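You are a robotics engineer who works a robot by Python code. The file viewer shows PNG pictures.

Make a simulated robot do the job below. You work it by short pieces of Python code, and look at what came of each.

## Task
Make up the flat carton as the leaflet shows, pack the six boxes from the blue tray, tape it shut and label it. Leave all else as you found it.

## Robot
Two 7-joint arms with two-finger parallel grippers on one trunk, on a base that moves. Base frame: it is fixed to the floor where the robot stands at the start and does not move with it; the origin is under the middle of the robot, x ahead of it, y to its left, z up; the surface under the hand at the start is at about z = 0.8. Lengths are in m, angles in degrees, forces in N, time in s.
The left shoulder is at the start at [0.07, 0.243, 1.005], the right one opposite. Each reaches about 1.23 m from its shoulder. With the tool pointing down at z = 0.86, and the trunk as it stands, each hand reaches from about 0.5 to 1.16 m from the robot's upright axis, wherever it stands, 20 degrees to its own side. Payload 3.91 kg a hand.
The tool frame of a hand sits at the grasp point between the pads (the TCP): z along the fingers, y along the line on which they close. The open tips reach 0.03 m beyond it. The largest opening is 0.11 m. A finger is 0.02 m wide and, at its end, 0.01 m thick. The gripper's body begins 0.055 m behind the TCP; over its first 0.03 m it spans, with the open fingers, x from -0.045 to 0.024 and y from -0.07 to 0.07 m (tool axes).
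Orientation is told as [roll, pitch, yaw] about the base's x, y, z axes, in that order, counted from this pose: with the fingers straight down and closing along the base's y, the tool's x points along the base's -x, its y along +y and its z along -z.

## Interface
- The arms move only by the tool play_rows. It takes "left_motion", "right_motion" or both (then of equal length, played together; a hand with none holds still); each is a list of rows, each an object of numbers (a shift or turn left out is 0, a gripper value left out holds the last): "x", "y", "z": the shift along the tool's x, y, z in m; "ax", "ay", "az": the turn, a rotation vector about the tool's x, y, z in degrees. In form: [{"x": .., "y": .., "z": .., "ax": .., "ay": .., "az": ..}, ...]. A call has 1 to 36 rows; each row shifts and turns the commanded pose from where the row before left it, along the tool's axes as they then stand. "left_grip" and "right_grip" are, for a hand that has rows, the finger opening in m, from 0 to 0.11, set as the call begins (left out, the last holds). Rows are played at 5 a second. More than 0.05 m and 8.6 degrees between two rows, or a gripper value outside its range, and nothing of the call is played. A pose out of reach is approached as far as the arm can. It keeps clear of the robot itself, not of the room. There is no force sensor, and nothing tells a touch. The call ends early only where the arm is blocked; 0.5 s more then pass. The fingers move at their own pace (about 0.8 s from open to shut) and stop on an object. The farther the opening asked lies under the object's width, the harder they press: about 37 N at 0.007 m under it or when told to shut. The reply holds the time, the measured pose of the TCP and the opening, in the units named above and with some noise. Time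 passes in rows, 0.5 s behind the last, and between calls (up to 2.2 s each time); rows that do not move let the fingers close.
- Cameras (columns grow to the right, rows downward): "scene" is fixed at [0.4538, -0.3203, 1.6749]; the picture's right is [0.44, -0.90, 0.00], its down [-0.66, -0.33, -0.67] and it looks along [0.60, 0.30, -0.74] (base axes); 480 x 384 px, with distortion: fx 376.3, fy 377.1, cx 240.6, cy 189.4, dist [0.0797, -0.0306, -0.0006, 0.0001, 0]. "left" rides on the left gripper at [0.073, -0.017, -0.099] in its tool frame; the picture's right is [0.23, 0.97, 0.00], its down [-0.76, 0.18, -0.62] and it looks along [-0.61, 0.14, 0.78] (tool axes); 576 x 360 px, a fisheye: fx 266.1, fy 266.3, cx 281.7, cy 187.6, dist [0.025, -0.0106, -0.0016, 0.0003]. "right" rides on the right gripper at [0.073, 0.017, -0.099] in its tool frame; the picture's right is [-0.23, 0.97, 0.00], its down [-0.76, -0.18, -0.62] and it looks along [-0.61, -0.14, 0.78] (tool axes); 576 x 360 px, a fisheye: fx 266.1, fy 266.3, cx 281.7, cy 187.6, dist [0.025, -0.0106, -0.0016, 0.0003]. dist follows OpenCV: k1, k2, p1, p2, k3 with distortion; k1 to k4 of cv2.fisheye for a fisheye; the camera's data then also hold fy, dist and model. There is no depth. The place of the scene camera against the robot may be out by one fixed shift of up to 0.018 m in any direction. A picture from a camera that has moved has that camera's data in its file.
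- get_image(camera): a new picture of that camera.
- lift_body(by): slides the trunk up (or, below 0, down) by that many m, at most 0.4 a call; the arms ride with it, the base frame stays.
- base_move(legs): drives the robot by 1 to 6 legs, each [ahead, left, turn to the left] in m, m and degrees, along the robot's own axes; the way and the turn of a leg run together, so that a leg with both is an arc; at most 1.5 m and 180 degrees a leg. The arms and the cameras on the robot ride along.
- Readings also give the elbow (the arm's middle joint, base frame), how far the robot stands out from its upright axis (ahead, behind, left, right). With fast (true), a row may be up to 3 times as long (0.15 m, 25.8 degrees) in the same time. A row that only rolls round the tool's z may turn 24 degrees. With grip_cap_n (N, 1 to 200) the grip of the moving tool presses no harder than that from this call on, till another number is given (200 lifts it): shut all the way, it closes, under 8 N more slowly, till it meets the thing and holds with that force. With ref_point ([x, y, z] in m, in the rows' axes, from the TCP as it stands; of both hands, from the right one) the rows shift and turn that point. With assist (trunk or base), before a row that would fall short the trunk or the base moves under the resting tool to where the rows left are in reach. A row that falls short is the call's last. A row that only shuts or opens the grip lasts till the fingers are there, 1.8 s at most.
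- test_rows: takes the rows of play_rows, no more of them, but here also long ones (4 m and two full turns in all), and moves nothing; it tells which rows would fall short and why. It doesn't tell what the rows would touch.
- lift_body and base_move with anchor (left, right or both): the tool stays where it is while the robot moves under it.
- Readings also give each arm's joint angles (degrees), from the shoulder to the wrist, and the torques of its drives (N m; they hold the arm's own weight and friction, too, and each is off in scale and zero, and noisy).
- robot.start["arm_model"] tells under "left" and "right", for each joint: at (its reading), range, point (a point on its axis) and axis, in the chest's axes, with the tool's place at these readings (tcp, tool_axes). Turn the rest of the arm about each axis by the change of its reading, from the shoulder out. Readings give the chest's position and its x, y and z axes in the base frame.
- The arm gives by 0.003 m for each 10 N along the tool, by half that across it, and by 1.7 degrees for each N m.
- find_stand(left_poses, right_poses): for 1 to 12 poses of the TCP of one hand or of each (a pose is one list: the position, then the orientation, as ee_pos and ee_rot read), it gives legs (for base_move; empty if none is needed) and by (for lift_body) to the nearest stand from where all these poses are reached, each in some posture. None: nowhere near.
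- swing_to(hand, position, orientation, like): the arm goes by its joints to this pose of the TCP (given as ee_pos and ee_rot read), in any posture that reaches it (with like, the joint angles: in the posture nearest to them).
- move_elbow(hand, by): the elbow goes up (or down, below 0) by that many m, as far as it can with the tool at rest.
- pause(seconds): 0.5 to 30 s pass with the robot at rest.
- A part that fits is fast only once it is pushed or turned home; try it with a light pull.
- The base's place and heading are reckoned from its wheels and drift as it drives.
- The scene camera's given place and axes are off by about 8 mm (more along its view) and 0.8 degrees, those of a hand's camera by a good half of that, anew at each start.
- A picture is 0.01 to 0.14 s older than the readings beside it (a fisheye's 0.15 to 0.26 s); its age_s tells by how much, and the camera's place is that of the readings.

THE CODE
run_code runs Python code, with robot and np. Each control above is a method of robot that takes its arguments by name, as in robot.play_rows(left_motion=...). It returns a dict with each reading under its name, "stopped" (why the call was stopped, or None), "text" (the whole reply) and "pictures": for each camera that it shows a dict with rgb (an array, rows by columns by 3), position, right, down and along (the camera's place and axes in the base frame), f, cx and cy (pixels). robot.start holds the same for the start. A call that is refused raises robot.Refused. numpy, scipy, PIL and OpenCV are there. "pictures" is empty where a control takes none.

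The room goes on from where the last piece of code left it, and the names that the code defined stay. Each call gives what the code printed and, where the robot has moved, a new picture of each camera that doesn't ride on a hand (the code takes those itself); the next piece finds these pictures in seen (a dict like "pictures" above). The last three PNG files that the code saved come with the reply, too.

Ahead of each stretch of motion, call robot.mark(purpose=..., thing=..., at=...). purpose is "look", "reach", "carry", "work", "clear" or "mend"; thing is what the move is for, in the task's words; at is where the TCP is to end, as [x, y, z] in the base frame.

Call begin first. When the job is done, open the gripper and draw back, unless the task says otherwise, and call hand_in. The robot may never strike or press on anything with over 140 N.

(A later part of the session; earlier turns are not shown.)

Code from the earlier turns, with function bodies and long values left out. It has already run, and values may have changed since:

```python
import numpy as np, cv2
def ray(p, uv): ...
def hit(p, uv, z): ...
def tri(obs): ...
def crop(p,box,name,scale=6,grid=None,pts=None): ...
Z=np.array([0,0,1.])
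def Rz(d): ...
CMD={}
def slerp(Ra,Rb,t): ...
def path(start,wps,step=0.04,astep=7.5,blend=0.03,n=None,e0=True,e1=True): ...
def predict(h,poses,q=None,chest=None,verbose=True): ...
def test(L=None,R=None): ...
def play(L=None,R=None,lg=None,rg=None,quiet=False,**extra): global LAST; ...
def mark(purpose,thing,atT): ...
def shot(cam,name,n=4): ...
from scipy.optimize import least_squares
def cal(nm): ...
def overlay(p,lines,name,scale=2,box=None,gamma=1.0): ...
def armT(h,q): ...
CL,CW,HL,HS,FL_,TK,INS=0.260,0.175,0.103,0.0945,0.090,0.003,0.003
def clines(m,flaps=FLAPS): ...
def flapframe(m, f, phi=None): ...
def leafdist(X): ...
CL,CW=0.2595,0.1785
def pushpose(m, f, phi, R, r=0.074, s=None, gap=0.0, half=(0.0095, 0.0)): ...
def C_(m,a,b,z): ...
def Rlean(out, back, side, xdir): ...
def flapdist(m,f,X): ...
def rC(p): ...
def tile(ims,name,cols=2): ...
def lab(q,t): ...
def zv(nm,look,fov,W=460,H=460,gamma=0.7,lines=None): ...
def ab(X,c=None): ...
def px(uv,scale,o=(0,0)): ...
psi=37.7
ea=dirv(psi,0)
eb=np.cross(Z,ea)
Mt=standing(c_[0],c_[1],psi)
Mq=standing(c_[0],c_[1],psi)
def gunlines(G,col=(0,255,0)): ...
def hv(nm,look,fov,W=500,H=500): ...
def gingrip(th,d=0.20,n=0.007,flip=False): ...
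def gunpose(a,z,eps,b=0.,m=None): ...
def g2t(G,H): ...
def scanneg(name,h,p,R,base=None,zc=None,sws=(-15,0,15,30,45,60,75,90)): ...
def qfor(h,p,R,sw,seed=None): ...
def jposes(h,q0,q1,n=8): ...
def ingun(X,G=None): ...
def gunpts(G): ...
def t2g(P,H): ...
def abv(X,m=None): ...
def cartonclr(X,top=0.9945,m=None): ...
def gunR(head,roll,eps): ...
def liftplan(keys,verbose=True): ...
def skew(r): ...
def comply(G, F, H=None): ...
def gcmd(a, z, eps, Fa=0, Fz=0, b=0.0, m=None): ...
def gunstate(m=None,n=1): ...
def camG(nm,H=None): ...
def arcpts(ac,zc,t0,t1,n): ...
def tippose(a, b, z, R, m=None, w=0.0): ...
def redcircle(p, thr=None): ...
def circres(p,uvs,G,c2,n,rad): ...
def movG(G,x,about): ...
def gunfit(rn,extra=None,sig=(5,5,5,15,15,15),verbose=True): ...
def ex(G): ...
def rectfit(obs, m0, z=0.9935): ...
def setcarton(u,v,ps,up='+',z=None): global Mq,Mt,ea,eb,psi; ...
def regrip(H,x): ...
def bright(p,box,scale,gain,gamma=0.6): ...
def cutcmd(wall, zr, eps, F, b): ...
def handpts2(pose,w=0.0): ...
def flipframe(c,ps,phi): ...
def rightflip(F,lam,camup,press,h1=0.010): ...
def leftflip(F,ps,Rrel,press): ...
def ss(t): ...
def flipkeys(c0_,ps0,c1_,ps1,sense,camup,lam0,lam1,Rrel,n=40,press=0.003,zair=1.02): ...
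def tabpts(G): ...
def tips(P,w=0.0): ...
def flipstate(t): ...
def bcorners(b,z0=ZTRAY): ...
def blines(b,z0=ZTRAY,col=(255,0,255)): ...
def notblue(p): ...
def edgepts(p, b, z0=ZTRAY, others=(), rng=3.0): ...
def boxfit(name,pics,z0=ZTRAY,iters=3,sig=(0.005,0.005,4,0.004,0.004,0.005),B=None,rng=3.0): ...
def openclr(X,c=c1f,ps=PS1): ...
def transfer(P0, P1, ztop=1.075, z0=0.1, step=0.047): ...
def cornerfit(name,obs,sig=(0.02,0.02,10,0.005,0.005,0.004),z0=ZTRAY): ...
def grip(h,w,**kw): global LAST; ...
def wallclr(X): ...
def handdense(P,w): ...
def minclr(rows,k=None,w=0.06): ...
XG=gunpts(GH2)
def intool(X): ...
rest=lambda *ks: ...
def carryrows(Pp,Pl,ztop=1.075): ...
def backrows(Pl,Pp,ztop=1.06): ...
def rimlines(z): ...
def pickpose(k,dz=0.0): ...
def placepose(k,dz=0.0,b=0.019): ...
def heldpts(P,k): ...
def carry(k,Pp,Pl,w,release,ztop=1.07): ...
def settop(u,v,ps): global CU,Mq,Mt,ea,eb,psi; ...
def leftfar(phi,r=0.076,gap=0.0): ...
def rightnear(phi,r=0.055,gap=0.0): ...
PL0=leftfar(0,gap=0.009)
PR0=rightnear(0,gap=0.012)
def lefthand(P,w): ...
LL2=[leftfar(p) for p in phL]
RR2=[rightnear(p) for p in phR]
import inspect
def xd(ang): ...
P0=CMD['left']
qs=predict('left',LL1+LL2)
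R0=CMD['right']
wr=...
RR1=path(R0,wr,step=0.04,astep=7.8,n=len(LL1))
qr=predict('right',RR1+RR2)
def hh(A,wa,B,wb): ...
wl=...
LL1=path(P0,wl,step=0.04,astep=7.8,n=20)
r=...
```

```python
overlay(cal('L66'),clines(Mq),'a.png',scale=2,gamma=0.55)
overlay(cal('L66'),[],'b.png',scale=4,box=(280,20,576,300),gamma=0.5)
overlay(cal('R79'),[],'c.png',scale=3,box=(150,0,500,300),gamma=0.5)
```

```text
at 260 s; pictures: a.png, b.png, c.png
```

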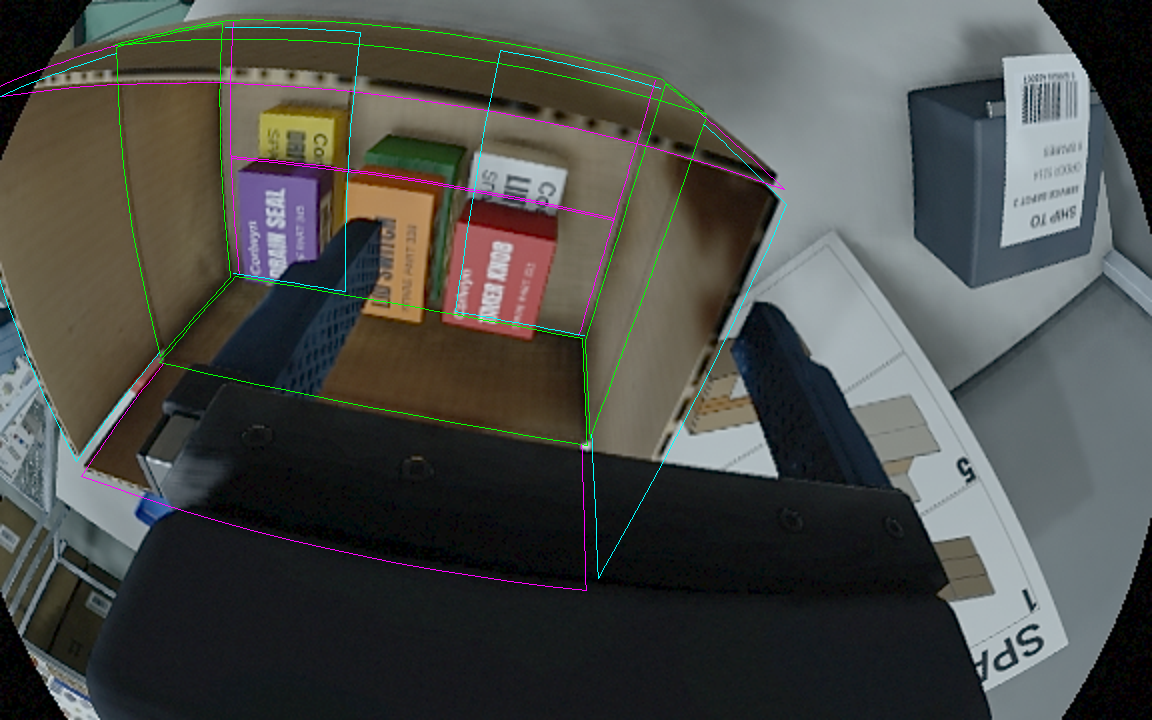

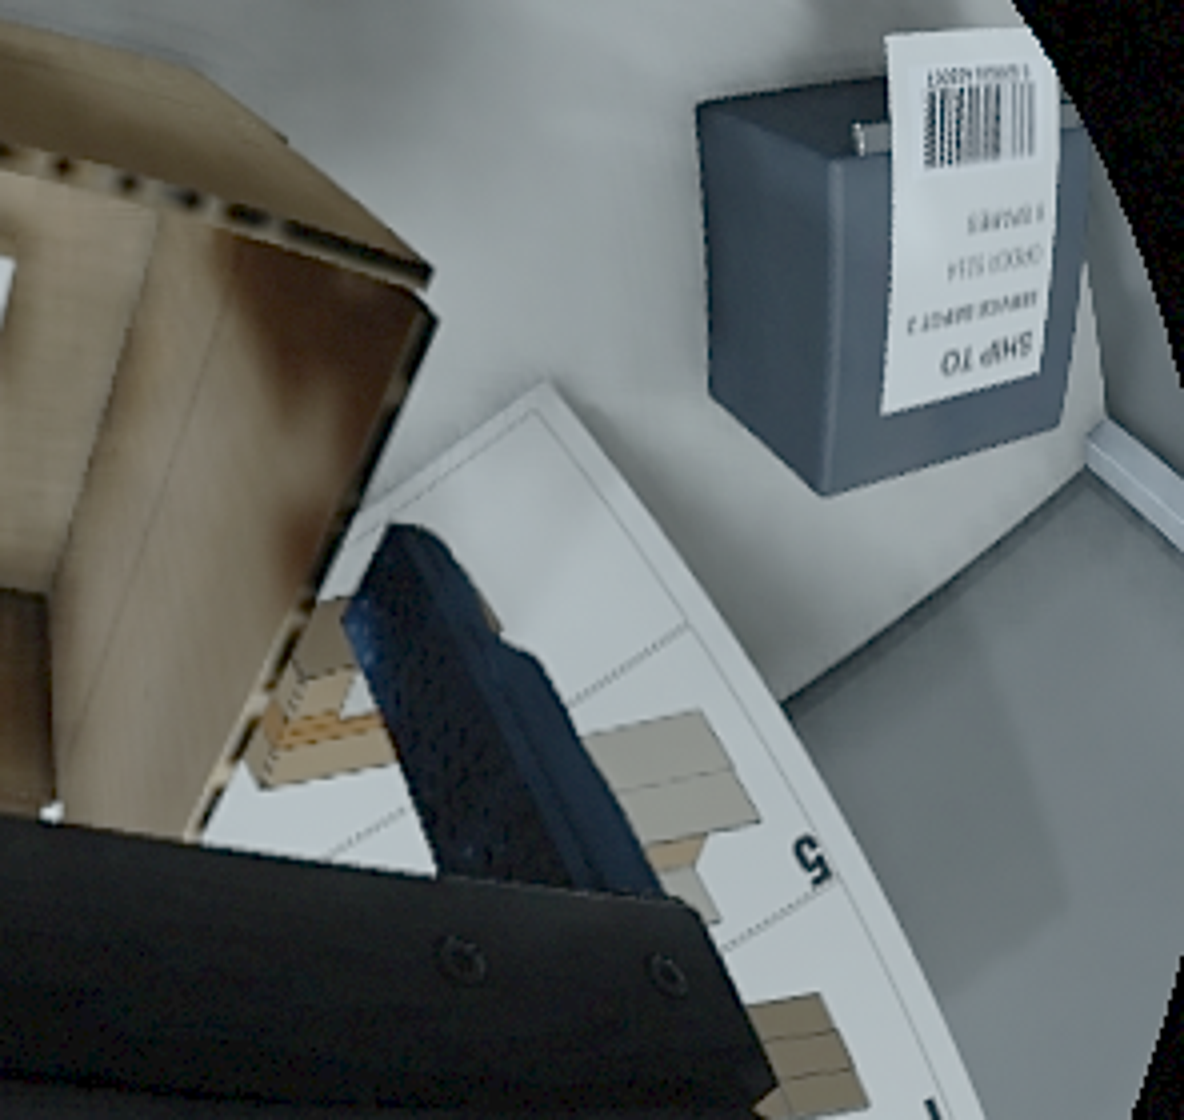

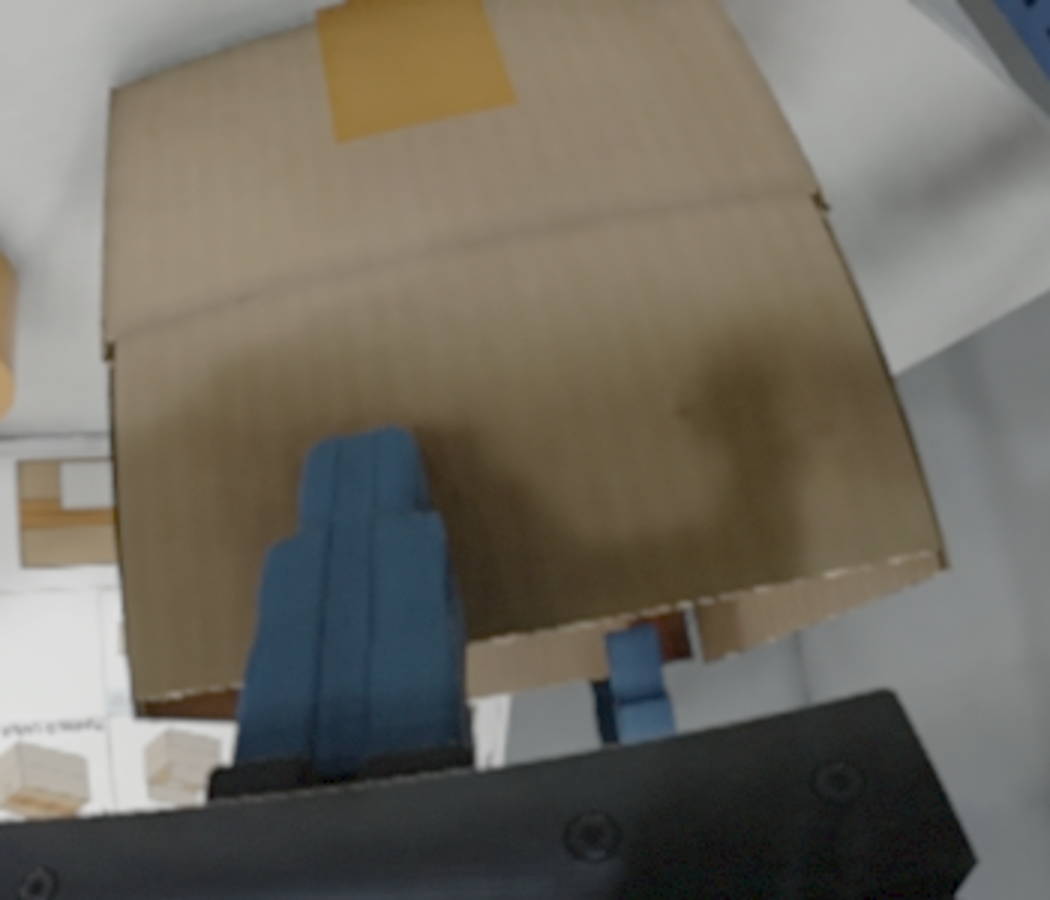

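```python
mark('work','top short flaps of the carton',LL2[-1][0])
r=play(L=LL2,R=RR2)
shot('scene','S78'); shot('left','L67'); shot('right','R80')
Mq['f']['B+']=98; Mq['f']['D+']=98
overlay(cal('S78'),clines(Mq),'a.png',scale=4,box=(200,100,420,320))
overlay(cal('L67'),clines(Mq),'b.png',scale=2,gamma=0.55); overlay(cal('R80'),clines(Mq),'c.png',scale=2,gamma=0.7)
```

```text
t 263.0 stopped: None
  left p [0.8336 0.7157 0.9245] z [ 0. -0. -1.] w 0.1093  err [1.3 1.6 1.9] mm [-0.1 -0.1 -0. ] deg
     q [ 44.6  22.  -56.2  81.3  46.9 -93.6 -42.5] sw 53 elbow [0.33 0.79 1.11] tau [37.94, 3.67, 14.43, 10.92, -0.11, 0.32, -0.25]
  right p [0.7933 0.6037 0.9229] z [ 0.64  0.45 -0.62] w 0.0  err [ 2.2 -0.7  2.1] mm [ 0.2 -0.1 -0.1] deg
     q [  66.3   25.9 -109.8  103.8    4.3  -73.1  105.3] sw 93 elbow [0.86 0.11 1.25] tau [30.78, 3.87, 14.7, 5.28, -0.42, -0.11, -0.03]
at 263 s; pictures: scene, a.png, b.png, c.png
```

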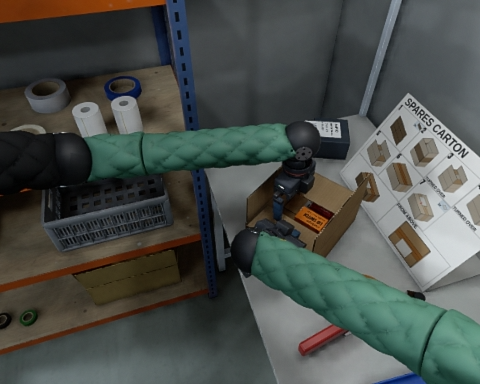

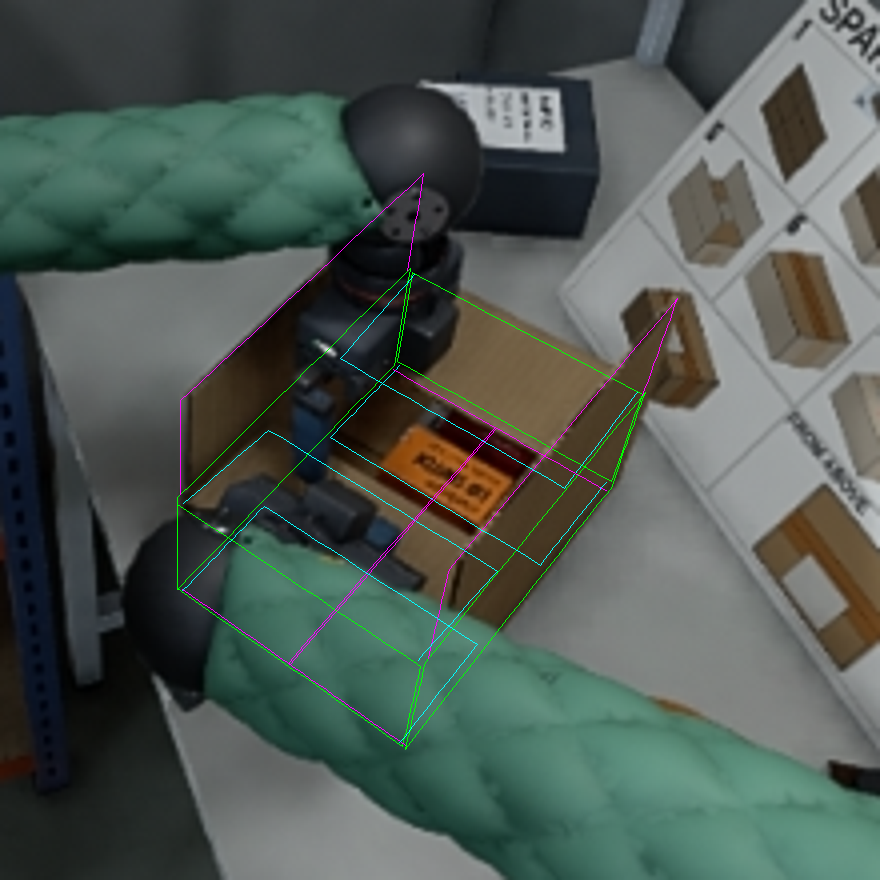

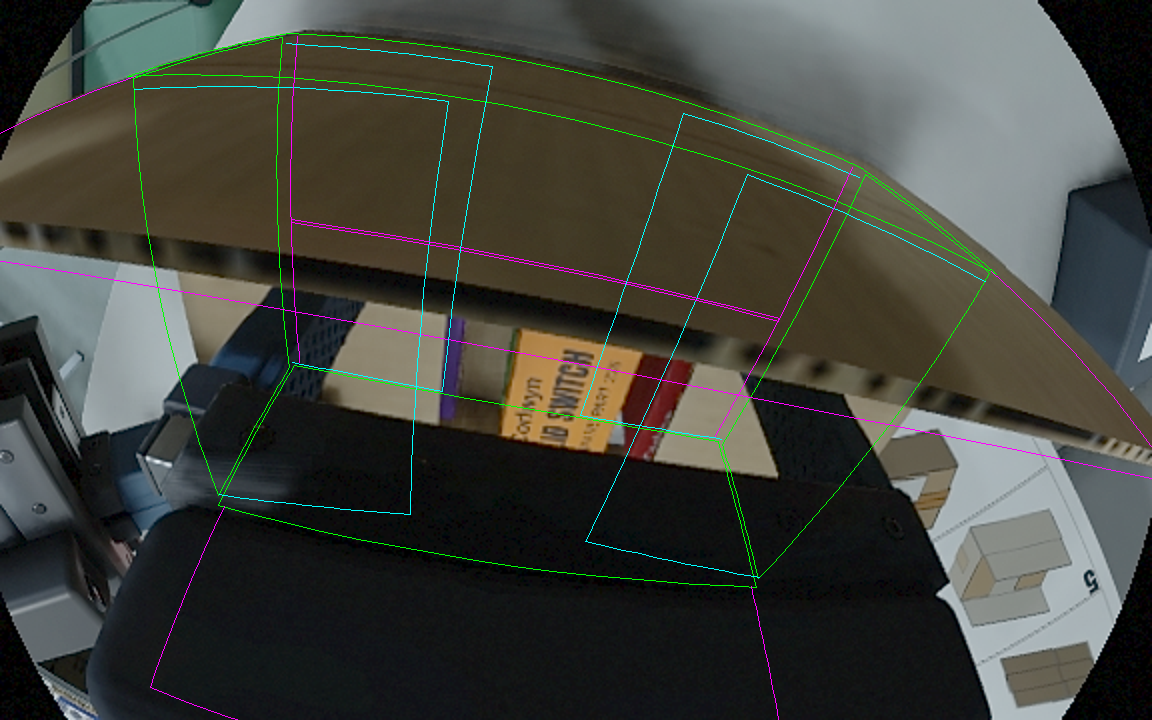

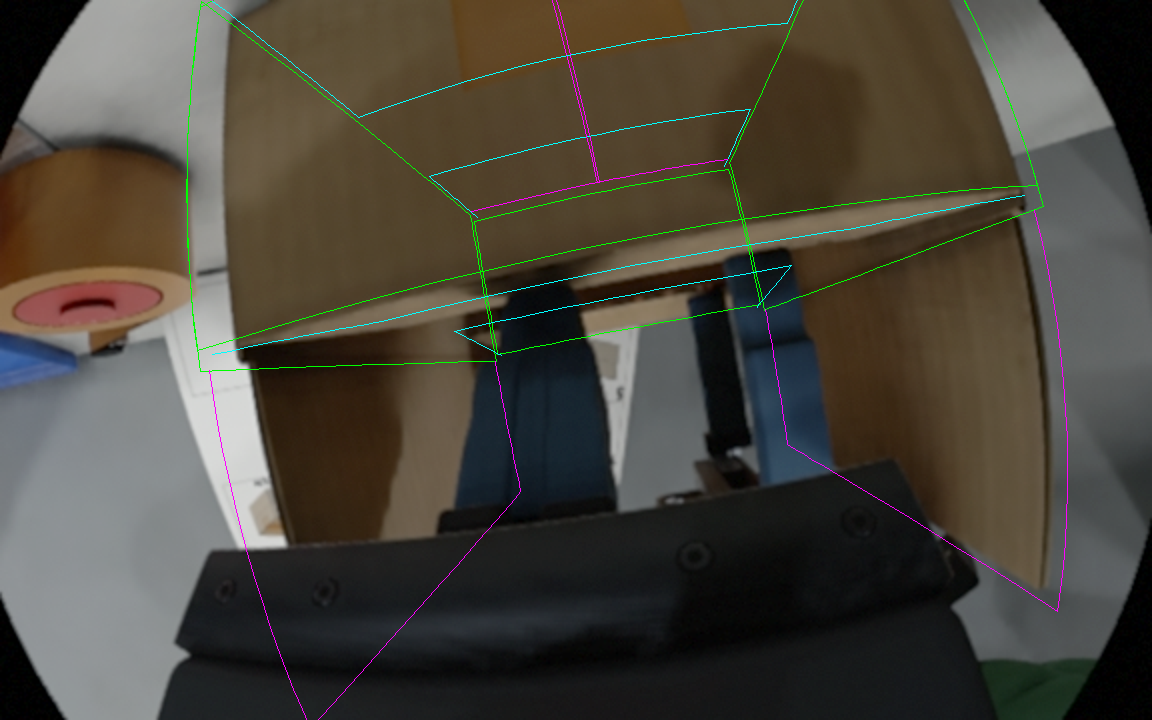

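```python
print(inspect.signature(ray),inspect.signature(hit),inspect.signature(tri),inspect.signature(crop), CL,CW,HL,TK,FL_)
crop(cal('S78'),(240,140,380,280),'a.png',scale=8,grid=10)
overlay(cal('L67'),[],'b.png',scale=2,gamma=0.5)
p=cal('R80'); print(p.keys()); print(ray(p,(120,179)))
```

```text
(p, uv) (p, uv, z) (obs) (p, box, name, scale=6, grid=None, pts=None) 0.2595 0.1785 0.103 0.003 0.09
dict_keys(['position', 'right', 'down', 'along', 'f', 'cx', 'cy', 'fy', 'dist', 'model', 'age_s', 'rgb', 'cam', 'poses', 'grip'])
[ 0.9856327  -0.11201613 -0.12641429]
at 263 s; pictures: a.png, b.png
```

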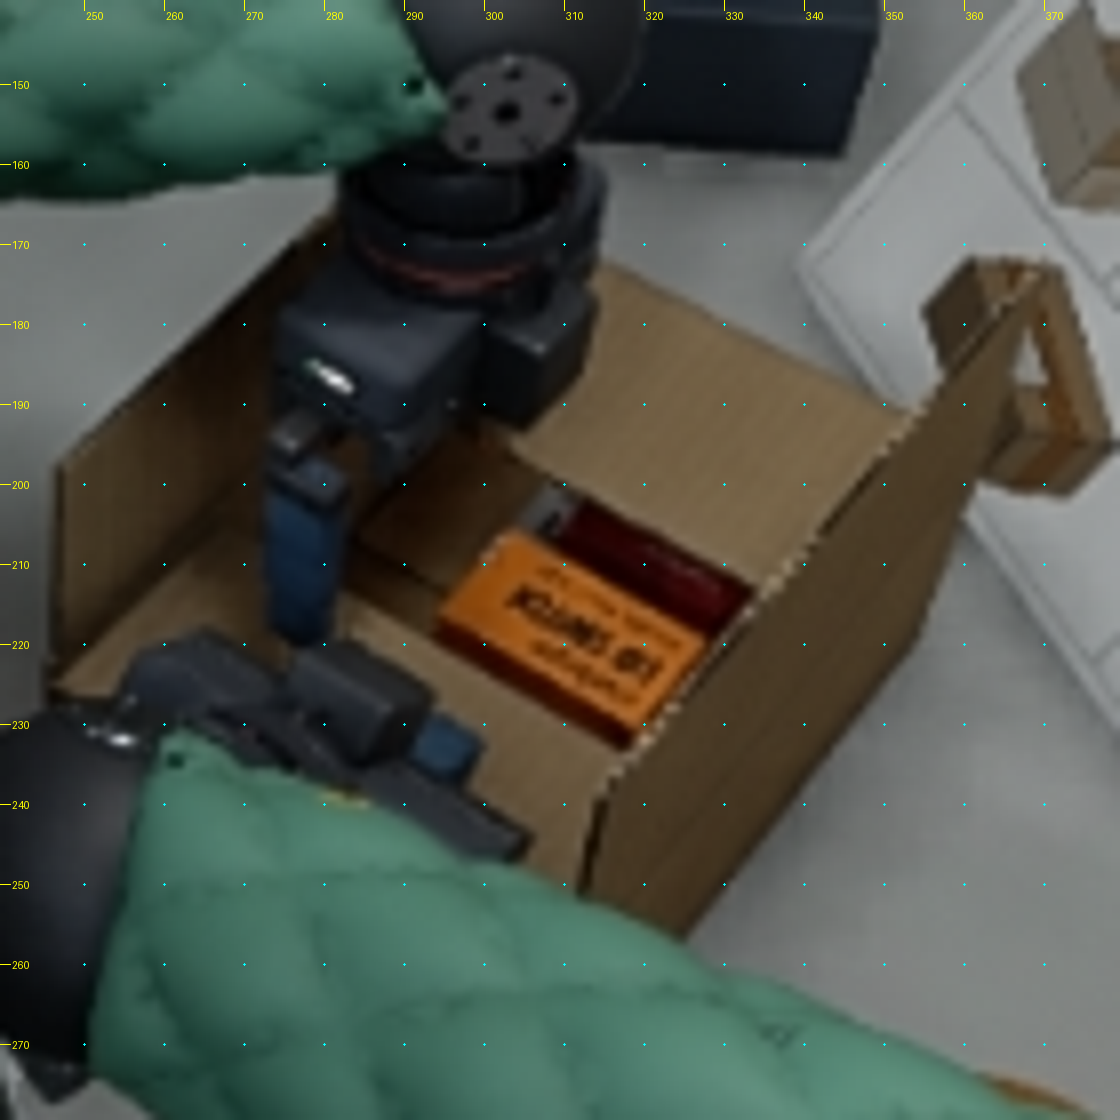

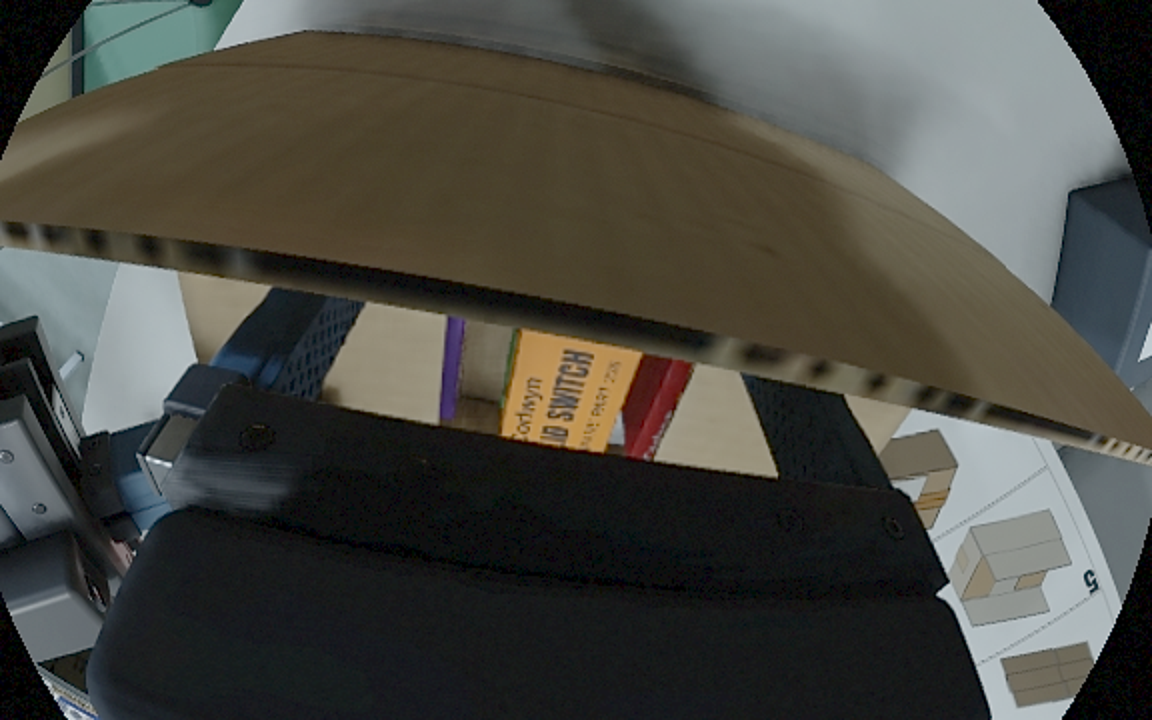

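```python
def edgefit(obs,x0=None,verbose=True):
    # obs: (picname, uv, (a,b,z), direction in a,b,z or None for a point)
    x0=np.array(x0 if x0 is not None else [Mt['c'][0],Mt['c'][1],psi]); pre=[]
    for nm,uv,P,D in obs:
        p=cal(nm); pre.append((np.array(p['position']),ray(p,uv),np.array(P,float),None if D is None else np.array(D,float),p['f']))
    def res(x):
        Rm=Rz(x[2]); o=[]
        for c,d,P,D,f in pre:
            X=Rm@P+np.r_[x[:2],0]; rg=np.linalg.norm(X-c)
            if D is None:
                e=(X-c)-((X-c)@d)*d; n1=np.cross(d,Z); n1/=np.linalg.norm(n1); n2=np.cross(d,n1); o+= [e@n1/(rg/f+0.001),e@n2/(rg/f+0.001)]
            else:
                n=np.cross(d,Rm@D); n/=np.linalg.norm(n); o.append((X-c)@n/(rg/f+0.001))
        return np.array(o)
    s=least_squares(res,x0,x_scale=[0.001,0.001,0.3],loss='soft_l1')
    if verbose: print('fit',s.x.round(4),'shift a,b',((np.r_[s.x[:2]-x0[:2],0]@np.stack([ea,eb],1))*1000).round(1),'res',s.fun.round(1))
    return s.x
h2=lambda x,y:(x/2-0.5,y/2-0.5)
A_,B_=0.1313,0.0908; dA,dB,dZ=(1,0,0),(0,1,0),(0,0,1)
oL=[('L67',h2(307,31),(-A_,B_,0.8),None),('L67',h2(865,160),(A_,B_,0.8),None),('L67',h2(692,365),(0.0406,0,0.889),dB),('L67',h2(652,460),(0.0406,0,0.889),dB),('L67',h2(445,320),(-0.0406,0,0.889),dB),('L67',h2(439,415),(-0.0406,0,0.889),dB),('L67',h2(908,412),(0.13,0,0.901),dB),('L67',h2(178,274),(-0.13,0,0.901),dB)]
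oR=[('R80',h2(225,100),(-A_,-B_,0.86),dZ),('R80',h2(229,250),(-A_,-B_,0.89),dZ),('R80',h2(985,100),(-A_,B_,0.87),dZ),('R80',h2(1018,185),(-A_,B_,0.9),dZ)]
oS=[('S78',(315.5,236.5),(-0.129,-0.0893,0.9945),None),('S78',(368.5,173.5),(0.129,-0.0893,0.9945),None),('S78',(354,219.5),(A_,-B_,0.8),None),('S78',(246.5,198),(-0.129,0.0893,0.9945),None),('S78',(325,256.5),(0,-B_,0.8),dA)]
for o in (oL,oS,oR+oS,oL+oR+oS): x=edgefit(o)
```

```text
fit [ 0.8639  0.6852 35.864 ] shift a,b [8.5 2.2] res [-0.1 -0.8 -0.4 -2.9  0.2 -0.8  0.4 -0.2  1.1 -0.6]
fit [ 0.866   0.6845 35.6304] shift a,b [9.8 0.4] res [-0.8  1.9  0.4 -2.1 -0.3 -0.3  0.6  0.3 -0.2]
fit [ 0.8664  0.6878 35.2595] shift a,b [12.   2.8] res [ 0.2  0.5 -0.2  0.6 -1.5  1.2  0.1 -2.5 -0.6 -0.7  0.3 -0.7 -0.8]
fit [ 0.8646  0.6857 35.7238] shift a,b [9.4 2.2] res [-0.1 -0.2 -0.3 -3.4  0.7 -0.3  1.   0.3  1.5 -0.2  1.8  2.2 -0.8 -0.1 -1.2  1.8 -0.1 -2.1 -0.8 -0.4  0.1  0.1 -0.6]
at 263 s; pictures: none, as the robot has not moved
```

```python
settop(0.8648,0.6858,35.7); Mq['f']['B+']=98; Mq['f']['D+']=98
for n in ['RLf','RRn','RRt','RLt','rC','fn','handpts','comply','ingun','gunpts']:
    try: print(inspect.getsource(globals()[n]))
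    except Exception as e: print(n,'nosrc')
print(abv(CMD['left'][0]),abv(CMD['right'][0]))
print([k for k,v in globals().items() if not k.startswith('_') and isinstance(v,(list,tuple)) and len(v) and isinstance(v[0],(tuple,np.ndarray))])
```

```text
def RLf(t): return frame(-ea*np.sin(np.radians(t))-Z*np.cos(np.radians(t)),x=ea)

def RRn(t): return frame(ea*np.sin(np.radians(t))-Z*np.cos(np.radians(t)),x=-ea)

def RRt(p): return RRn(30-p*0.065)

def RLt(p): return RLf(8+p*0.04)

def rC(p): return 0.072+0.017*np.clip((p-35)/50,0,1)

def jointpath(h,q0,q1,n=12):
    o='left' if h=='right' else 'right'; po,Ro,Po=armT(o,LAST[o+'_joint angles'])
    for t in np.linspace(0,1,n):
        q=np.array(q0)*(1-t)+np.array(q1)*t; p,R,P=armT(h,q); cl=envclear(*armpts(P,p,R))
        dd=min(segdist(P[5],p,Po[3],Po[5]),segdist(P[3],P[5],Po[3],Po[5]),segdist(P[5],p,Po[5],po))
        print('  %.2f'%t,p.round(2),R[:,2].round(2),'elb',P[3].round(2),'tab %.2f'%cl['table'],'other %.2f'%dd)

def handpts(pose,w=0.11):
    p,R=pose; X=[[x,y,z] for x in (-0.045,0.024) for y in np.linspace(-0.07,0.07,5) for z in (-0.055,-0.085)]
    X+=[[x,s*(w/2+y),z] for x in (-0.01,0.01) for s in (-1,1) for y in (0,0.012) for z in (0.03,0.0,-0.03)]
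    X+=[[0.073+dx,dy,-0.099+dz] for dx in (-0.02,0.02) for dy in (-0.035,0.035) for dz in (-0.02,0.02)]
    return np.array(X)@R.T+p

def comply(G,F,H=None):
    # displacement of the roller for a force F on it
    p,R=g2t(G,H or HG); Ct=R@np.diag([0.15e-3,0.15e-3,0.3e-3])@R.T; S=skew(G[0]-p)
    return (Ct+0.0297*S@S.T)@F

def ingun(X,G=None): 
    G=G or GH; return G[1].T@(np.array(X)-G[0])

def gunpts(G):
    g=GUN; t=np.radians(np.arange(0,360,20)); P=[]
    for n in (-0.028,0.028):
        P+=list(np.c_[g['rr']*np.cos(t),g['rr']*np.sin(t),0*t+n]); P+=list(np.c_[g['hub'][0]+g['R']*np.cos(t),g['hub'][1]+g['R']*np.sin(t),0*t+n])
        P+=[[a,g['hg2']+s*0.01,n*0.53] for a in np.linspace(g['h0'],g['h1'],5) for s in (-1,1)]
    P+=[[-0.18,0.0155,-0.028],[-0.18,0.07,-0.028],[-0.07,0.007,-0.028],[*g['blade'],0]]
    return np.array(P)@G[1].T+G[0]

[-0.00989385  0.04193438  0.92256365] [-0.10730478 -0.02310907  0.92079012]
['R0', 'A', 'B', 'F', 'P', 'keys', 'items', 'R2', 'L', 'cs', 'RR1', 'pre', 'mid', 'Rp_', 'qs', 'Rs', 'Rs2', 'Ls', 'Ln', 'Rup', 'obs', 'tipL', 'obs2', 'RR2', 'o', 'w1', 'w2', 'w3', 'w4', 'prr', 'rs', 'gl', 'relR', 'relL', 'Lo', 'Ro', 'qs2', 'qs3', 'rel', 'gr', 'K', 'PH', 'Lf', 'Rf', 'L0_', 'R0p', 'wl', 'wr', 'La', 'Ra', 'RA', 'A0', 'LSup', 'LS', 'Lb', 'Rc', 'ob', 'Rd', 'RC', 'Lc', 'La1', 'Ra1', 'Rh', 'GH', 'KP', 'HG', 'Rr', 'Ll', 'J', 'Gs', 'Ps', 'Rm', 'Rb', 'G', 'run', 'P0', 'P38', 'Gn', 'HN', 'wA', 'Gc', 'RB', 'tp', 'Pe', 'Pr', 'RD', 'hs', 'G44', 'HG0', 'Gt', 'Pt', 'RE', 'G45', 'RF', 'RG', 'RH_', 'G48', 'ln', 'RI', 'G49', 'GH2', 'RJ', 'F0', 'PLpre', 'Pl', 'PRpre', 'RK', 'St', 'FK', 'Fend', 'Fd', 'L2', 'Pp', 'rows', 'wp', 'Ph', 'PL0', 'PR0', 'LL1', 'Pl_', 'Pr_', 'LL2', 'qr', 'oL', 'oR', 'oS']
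at 263 s; pictures: none, as the robot has not moved
```

```python
AR=0.052
def rightlong(phi,r=0.070,gap=0.0,a=AR):
    R=Rlean(np.interp(phi,[0,90],[24,46]),-4,-1,-eb); o,e,d,n=flapframe(Mq,'A+',phi); s=(C_(Mq,a,0,0)-o)@e
    return pushpose(Mq,'A+',phi,R,r=r,s=s,gap=gap,half=(0.0095,0.0095))
o,e,d,n=flapframe(Mq,'A+',0); print(abv(o),e@ea,d,n@eb)
R0=CMD['right']; PA0=rightlong(0,gap=0.012); print(abv(PA0[0]),abv(rightlong(90)[0]))
wr=[(C_(Mq,-0.128,-0.026,0.985),slerp(R0[1],PA0[1],0.10)),(C_(Mq,-0.115,-0.075,1.045),slerp(R0[1],PA0[1],0.33)),(C_(Mq,-0.04,-0.13,1.045),slerp(R0[1],PA0[1],0.65)),(PA0[0]-eb*0.012+Z*0.008-ea*0.01,slerp(R0[1],PA0[1],0.97)),PA0]
RR3=path(R0,wr,step=0.04,astep=7.8)
PH=[0,10,20,30,40,50,60,70,78,85,90]
RR4=[rightlong(p) for p in PH]
qr=predict('right',RR3+RR4)
Lh=CMD['left']
for k,B in enumerate(RR3+RR4):
    X=handdense(B,0); m=dict(Mq); m['f']=dict(Mq['f']); m['f']['A+']=0 if k<len(RR3) else PH[k-len(RR3)]
    print(k,abv(B[0]).round(3),'hh %.3f'%hh(Lh,0.11,B,0),'A+ %.3f'%flapdist(m,'A+',X),'body %.3f'%flapdist(m,'A+',X[:-24]),'gun %.3f leaf %.3f'%(np.linalg.norm(X[:,None]-XG[None],axis=2).min(),leafdist(X).min()),qr[k].round(0))
```

```text
[-0.12975 -0.08925  0.9045 ] 0.9999999999999999 [0. 0. 1.] 0.9999999999999925
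[ 0.05391254 -0.12360946  1.00185061] [ 0.05345554 -0.04080478  0.93428695]
predict right n 26 ikerr 0.0002 margin 3 (j3) {'shelf': np.float64(0.384), 'table': np.float64(0.206), 'wall': np.float64(0.224)} q_end [  70.   22. -102.   62.  135.  -47.  -80.] sw 98
0 [-0.112 -0.024  0.937] hh 0.046 A+ 0.014 body 0.014 gun 0.143 leaf 0.284 [  67.   27. -110.  105.    6.  -72.  103.]
1 [-0.123 -0.027  0.973] hh 0.034 A+ 0.043 body 0.043 gun 0.160 leaf 0.308 [  71.   29. -111.  110.    9.  -70.   99.]
2 [-0.124 -0.038  0.999] hh 0.038 A+ 0.038 body 0.048 gun 0.169 leaf 0.318 [  75.   31. -112.  112.   13.  -64.   93.]
3 [-0.121 -0.054  1.019] hh 0.045 A+ 0.028 body 0.060 gun 0.174 leaf 0.319 [  79.   34. -114.  114.   17.  -57.   86.]
4 [-0.114 -0.07   1.037] hh 0.055 A+ 0.019 body 0.074 gun 0.179 leaf 0.316 [  83.   36. -116.  114.   23.  -50.   79.]
5 [-0.101 -0.085  1.044] hh 0.065 A+ 0.021 body 0.080 gun 0.179 leaf 0.304 [  88.   37. -119.  113.   30.  -42.   70.]
6 [-0.084 -0.098  1.045] hh 0.074 A+ 0.020 body 0.082 gun 0.175 leaf 0.286 [  92.   36. -124.  110.   38.  -33.   61.]
7 [-0.066 -0.111  1.045] hh 0.086 A+ 0.021 body 0.081 gun 0.172 leaf 0.268 [  98.   33. -132.  106.   49.  -24.   50.]
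8 [-0.047 -0.123  1.044] hh 0.097 A+ 0.028 body 0.089 gun 0.170 leaf 0.245 [ 106.   26. -144.  102.   64.  -10.   37.]
9 [-0.028 -0.13   1.04 ] hh 0.102 A+ 0.028 body 0.096 gun 0.165 leaf 0.221 [ 103.   28. -139.   97.  103.  -15.  -10.]
10 [-0.008 -0.132  1.032] hh 0.102 A+ 0.022 body 0.098 gun 0.161 leaf 0.197 [  96.   31. -129.   91.  111.  -26.  -29.]
11 [ 0.012 -0.133  1.023] hh 0.102 A+ 0.020 body 0.100 gun 0.159 leaf 0.174 [  91.   31. -123.   85.  117.  -35.  -42.]
12 [ 0.032 -0.133  1.014] hh 0.103 A+ 0.020 body 0.092 gun 0.158 leaf 0.153 [  88.   29. -120.   78.  120.  -43.  -53.]
13 [ 0.047 -0.131  1.007] hh 0.104 A+ 0.018 body 0.081 gun 0.160 leaf 0.138 [  87.   26. -118.   73.  122.  -49.  -60.]
14 [ 0.054 -0.124  1.002] hh 0.099 A+ 0.012 body 0.073 gun 0.162 leaf 0.133 [  86.   25. -117.   70.  123.  -51.  -62.]
15 [ 0.054 -0.112  1.002] hh 0.087 A+ 0.000 body 0.072 gun 0.168 leaf 0.139 [  86.   24. -117.   70.  123.  -50.  -62.]
16 [ 0.054 -0.1    1.002] hh 0.074 A+ 0.000 body 0.074 gun 0.175 leaf 0.143 [  85.   24. -116.   70.  124.  -50.  -63.]
17 [ 0.054 -0.087  0.999] hh 0.061 A+ 0.000 body 0.077 gun 0.180 leaf 0.146 [  84.   24. -114.   70.  125.  -49.  -64.]
18 [ 0.054 -0.075  0.994] hh 0.048 A+ 0.000 body 0.079 gun 0.171 leaf 0.147 [  82.   23. -113.   69.  127.  -48.  -65.]
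19 [ 0.054 -0.064  0.986] hh 0.038 A+ 0.000 body 0.082 gun 0.159 leaf 0.147 [  80.   23. -111.   68.  128.  -48.  -67.]
20 [ 0.054 -0.055  0.976] hh 0.032 A+ 0.000 body 0.084 gun 0.147 leaf 0.143 [  78.   23. -110.   67.  129.  -47.  -69.]
21 [ 0.054 -0.049  0.966] hh 0.034 A+ 0.000 body 0.079 gun 0.135 leaf 0.139 [  77.   23. -108.   66.  130.  -47.  -71.]
22 [ 0.054 -0.045  0.956] hh 0.037 A+ 0.000 body 0.071 gun 0.123 leaf 0.134 [  75.   22. -106.   64.  132.  -47.  -74.]
23 [ 0.054 -0.043  0.948] hh 0.039 A+ 0.000 body 0.062 gun 0.113 leaf 0.129 [  73.   22. -104.   63.  133.  -47.  -76.]
24 [ 0.053 -0.041  0.94 ] hh 0.043 A+ 0.000 body 0.053 gun 0.105 leaf 0.124 [  72.   22. -103.   62.  134.  -47.  -78.]
25 [ 0.053 -0.041  0.934] hh 0.044 A+ 0.000 body 0.046 gun 0.099 leaf 0.119 [  70.   22. -102.   62.  135.  -47.  -80.]
at 263 s; pictures: none, as the robot has not moved
```

```python
def rightlong(phi,r=0.068,gap=0.0,a=AR):
    R=Rlean(np.interp(phi,[0,55,90],[26,45,47]),-4,-1,-eb); o,e,d,n=flapframe(Mq,'A+',phi); s=(C_(Mq,a,0,0)-o)@e
    return pushpose(Mq,'A+',phi,R,r=r,s=s,gap=gap,half=(0.0095,0.0095))
PA0=rightlong(0,gap=0.012)
def xr(ang): return -ea*np.cos(np.radians(ang))-eb*np.sin(np.radians(ang))
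wr=[(C_(Mq,-0.138,-0.028,0.98),Rlean(2,44,-1,xr(5))),(C_(Mq,-0.13,-0.075,1.045),Rlean(2,28,-1,xr(22))),(C_(Mq,-0.05,-0.13,1.045),Rlean(10,8,-1,xr(55))),(PA0[0]-eb*0.012+Z*0.008-ea*0.012,Rlean(24,-3,-1,xr(86))),PA0]
RR3=path(R0,wr,step=0.04,astep=7.8)
RR4=[rightlong(p) for p in PH]
qr=predict('right',RR3+RR4)
for k,B in enumerate(RR3+RR4):
    X=handdense(B,0); m=dict(Mq); m['f']=dict(Mq['f']); m['f']['A+']=0 if k<len(RR3) else PH[k-len(RR3)]
    print(k,abv(B[0]).round(3),'hh %.3f'%hh(Lh,0.11,B,0),'A+ %.3f'%flapdist(m,'A+',X),'body %.3f'%flapdist(m,'A+',X[:-24]),'gun %.3f leaf %.3f'%(np.linalg.norm(X[:,None]-XG[None],axis=2).min(),leafdist(X).min()),qr[k].round(0))
test(None,RR3+RR4)
```

```text
predict right n 27 ikerr 0.0001 margin 30 (j3) {'shelf': np.float64(0.382), 'table': np.float64(0.209), 'wall': np.float64(0.221)} q_end [ 65.  23. -91.  61. 125. -51. -76.] sw 88
0 [-0.115 -0.024  0.936] hh 0.048 A+ 0.014 body 0.014 gun 0.144 leaf 0.286 [  67.   26. -110.  105.    8.  -72.  103.]
1 [-0.132 -0.029  0.971] hh 0.045 A+ 0.049 body 0.050 gun 0.157 leaf 0.312 [  71.   28. -110.  110.   15.  -72.   97.]
2 [-0.136 -0.04   0.996] hh 0.050 A+ 0.037 body 0.062 gun 0.164 leaf 0.322 [  75.   30. -111.  112.   23.  -70.   90.]
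3 [-0.133 -0.055  1.017] hh 0.058 A+ 0.022 body 0.075 gun 0.168 leaf 0.324 [  79.   31. -111.  113.   32.  -68.   82.]
4 [-0.129 -0.069  1.035] hh 0.068 A+ 0.013 body 0.090 gun 0.175 leaf 0.324 [  83.   32. -113.  113.   41.  -66.   73.]
5 [-0.119 -0.082  1.044] hh 0.074 A+ 0.019 body 0.096 gun 0.175 leaf 0.315 [  86.   33. -114.  112.   48.  -61.   63.]
6 [-0.102 -0.094  1.045] hh 0.079 A+ 0.018 body 0.093 gun 0.171 leaf 0.300 [  88.   34. -115.  109.   56.  -56.   51.]
7 [-0.085 -0.106  1.045] hh 0.080 A+ 0.021 body 0.093 gun 0.167 leaf 0.283 [  89.   34. -116.  106.   65.  -53.   38.]
8 [-0.068 -0.118  1.045] hh 0.081 A+ 0.025 body 0.095 gun 0.165 leaf 0.267 [  90.   34. -117.  102.   74.  -51.   23.]
9 [-0.05  -0.127  1.043] hh 0.081 A+ 0.027 body 0.101 gun 0.162 leaf 0.249 [  91.   33. -117.   97.   84.  -51.    9.]
10 [-0.03  -0.131  1.037] hh 0.084 A+ 0.026 body 0.102 gun 0.159 leaf 0.225 [  89.   33. -115.   93.   90.  -50.   -5.]
11 [-0.009 -0.133  1.028] hh 0.088 A+ 0.023 body 0.100 gun 0.155 leaf 0.199 [  87.   33. -113.   88.   96.  -49.  -19.]
12 [ 0.012 -0.134  1.02 ] hh 0.093 A+ 0.022 body 0.094 gun 0.154 leaf 0.173 [  84.   32. -110.   83.  103.  -51.  -34.]
13 [ 0.033 -0.134  1.01 ] hh 0.100 A+ 0.021 body 0.085 gun 0.154 leaf 0.149 [  81.   30. -107.   77.  108.  -54.  -47.]
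14 [ 0.048 -0.13   1.003] hh 0.104 A+ 0.018 body 0.077 gun 0.158 leaf 0.135 [  79.   29. -104.   72.  111.  -56.  -56.]
15 [ 0.054 -0.124  0.999] hh 0.099 A+ 0.012 body 0.072 gun 0.161 leaf 0.131 [  78.   28. -103.   70.  112.  -57.  -60.]
16 [ 0.054 -0.112  0.999] hh 0.087 A+ 0.000 body 0.070 gun 0.166 leaf 0.136 [  78.   27. -103.   70.  112.  -56.  -59.]
17 [ 0.054 -0.101  0.999] hh 0.074 A+ 0.000 body 0.073 gun 0.173 leaf 0.139 [  77.   27. -102.   70.  114.  -55.  -61.]
18 [ 0.054 -0.089  0.996] hh 0.061 A+ 0.000 body 0.076 gun 0.169 leaf 0.141 [  75.   27. -100.   69.  116.  -54.  -63.]
19 [ 0.054 -0.078  0.99 ] hh 0.049 A+ 0.000 body 0.079 gun 0.157 leaf 0.140 [ 73.  26. -98.  68. 118. -53. -65.]
20 [ 0.054 -0.068  0.982] hh 0.039 A+ 0.000 body 0.082 gun 0.143 leaf 0.137 [ 71.  26. -96.  67. 120. -52. -68.]
21 [ 0.054 -0.059  0.972] hh 0.034 A+ 0.000 body 0.081 gun 0.129 leaf 0.133 [ 69.  25. -94.  66. 122. -52. -71.]
22 [ 0.053 -0.054  0.964] hh 0.035 A+ 0.000 body 0.075 gun 0.119 leaf 0.129 [ 67.  25. -92.  65. 123. -52. -73.]
23 [ 0.053 -0.049  0.954] hh 0.040 A+ 0.000 body 0.067 gun 0.112 leaf 0.126 [ 67.  24. -92.  64. 124. -51. -74.]
24 [ 0.053 -0.046  0.947] hh 0.042 A+ 0.000 body 0.059 gun 0.106 leaf 0.123 [ 66.  24. -92.  63. 124. -51. -75.]
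25 [ 0.053 -0.044  0.939] hh 0.045 A+ 0.000 body 0.051 gun 0.100 leaf 0.119 [ 65.  23. -91.  62. 124. -51. -76.]
26 [ 0.053 -0.043  0.934] hh 0.046 A+ 0.000 body 0.045 gun 0.096 leaf 0.117 [ 65.  23. -91.  61. 125. -51. -76.]
predict right n 27 ikerr 0.0001 margin 30 (j3) {'shelf': np.float64(0.382), 'table': np.float64(0.209), 'wall': np.float64(0.221)} q_end [ 65.  23. -91.  61. 125. -51. -76.] sw 88
every row is in reach
at 263 s; pictures: scene
```

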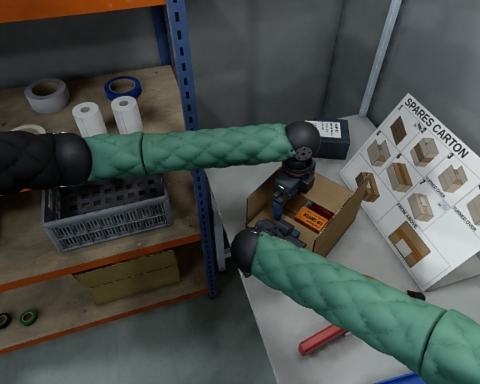

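```python
mark('reach','top long flap of the carton (right)',PA0[0])
r=play(R=RR3)
shot('scene','S79',2); shot('right','R81',2); shot('left','L68',2)
overlay(cal('S79'),clines(Mq),'a.png',scale=4,box=(200,100,420,320))
tile([overlay(cal('L68'),[],None,scale=1,gamma=0.55),overlay(cal('R81'),clines(Mq),None,scale=1,gamma=0.7)],'b.png')
```

```text
t 266.7 stopped: None
  right p [0.9828 0.6164 1.0007] z [-0.3   0.32 -0.9 ] w 0.0  err [1.6 0.2 1.3] mm [-0.  -0.3  0. ] deg
     q [  78.    28.6 -102.1   72.3  110.1  -56.6  -58.3] sw 99 elbow [0.9  0.1  1.36] tau [39.6, 4.06, 16.52, 0.53, 0.19, 0.17, -0.06]
at 267 s; pictures: scene, a.png, b.png
```

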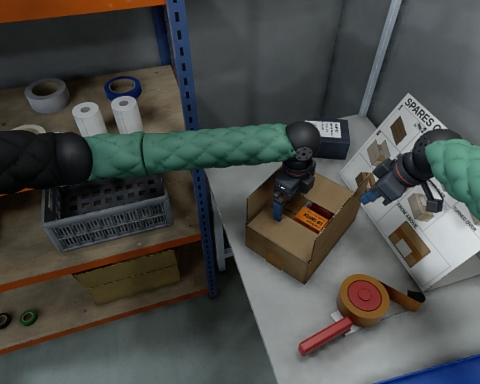

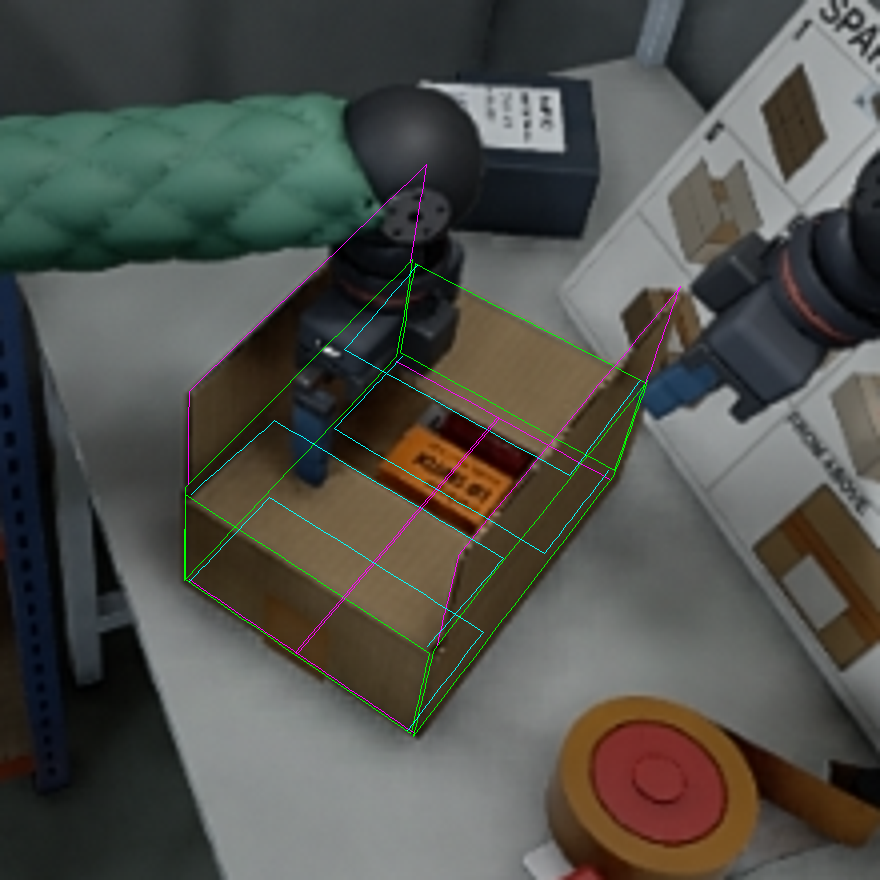

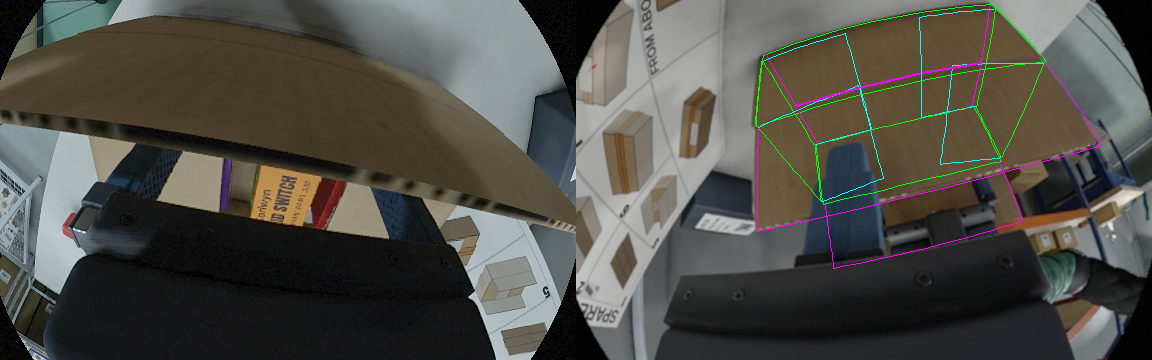

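```python
mark('work','top long flap of the carton (right)',RR4[-1][0])
r=play(R=RR4[:7])
Mq['f']['A+']=60
shot('scene','S80',2); shot('right','R82',2); shot('left','L69',2)
overlay(cal('S80'),clines(Mq),'a.png',scale=4,box=(200,100,420,320))
tile([overlay(cal('L69'),clines(Mq),None,scale=1,gamma=0.55),overlay(cal('R82'),clines(Mq),None,scale=1,gamma=0.7)],'b.png')
```

```text
t 268.5 stopped: None
  right p [0.9422 0.6718 0.9668] z [-0.45  0.55 -0.7 ] w 0.0  err [ 2.5 -1.4  3.3] mm [ 0.3 -0.2 -0.2] deg
     q [ 67.5  25.9 -91.2  67.1 121.6 -50.9 -71.3] sw 89 elbow [0.87 0.11 1.27] tau [35.83, 1.61, 13.17, 4.43, 0.3, -0.09, -0.1]
at 269 s; pictures: scene, a.png, b.png
```

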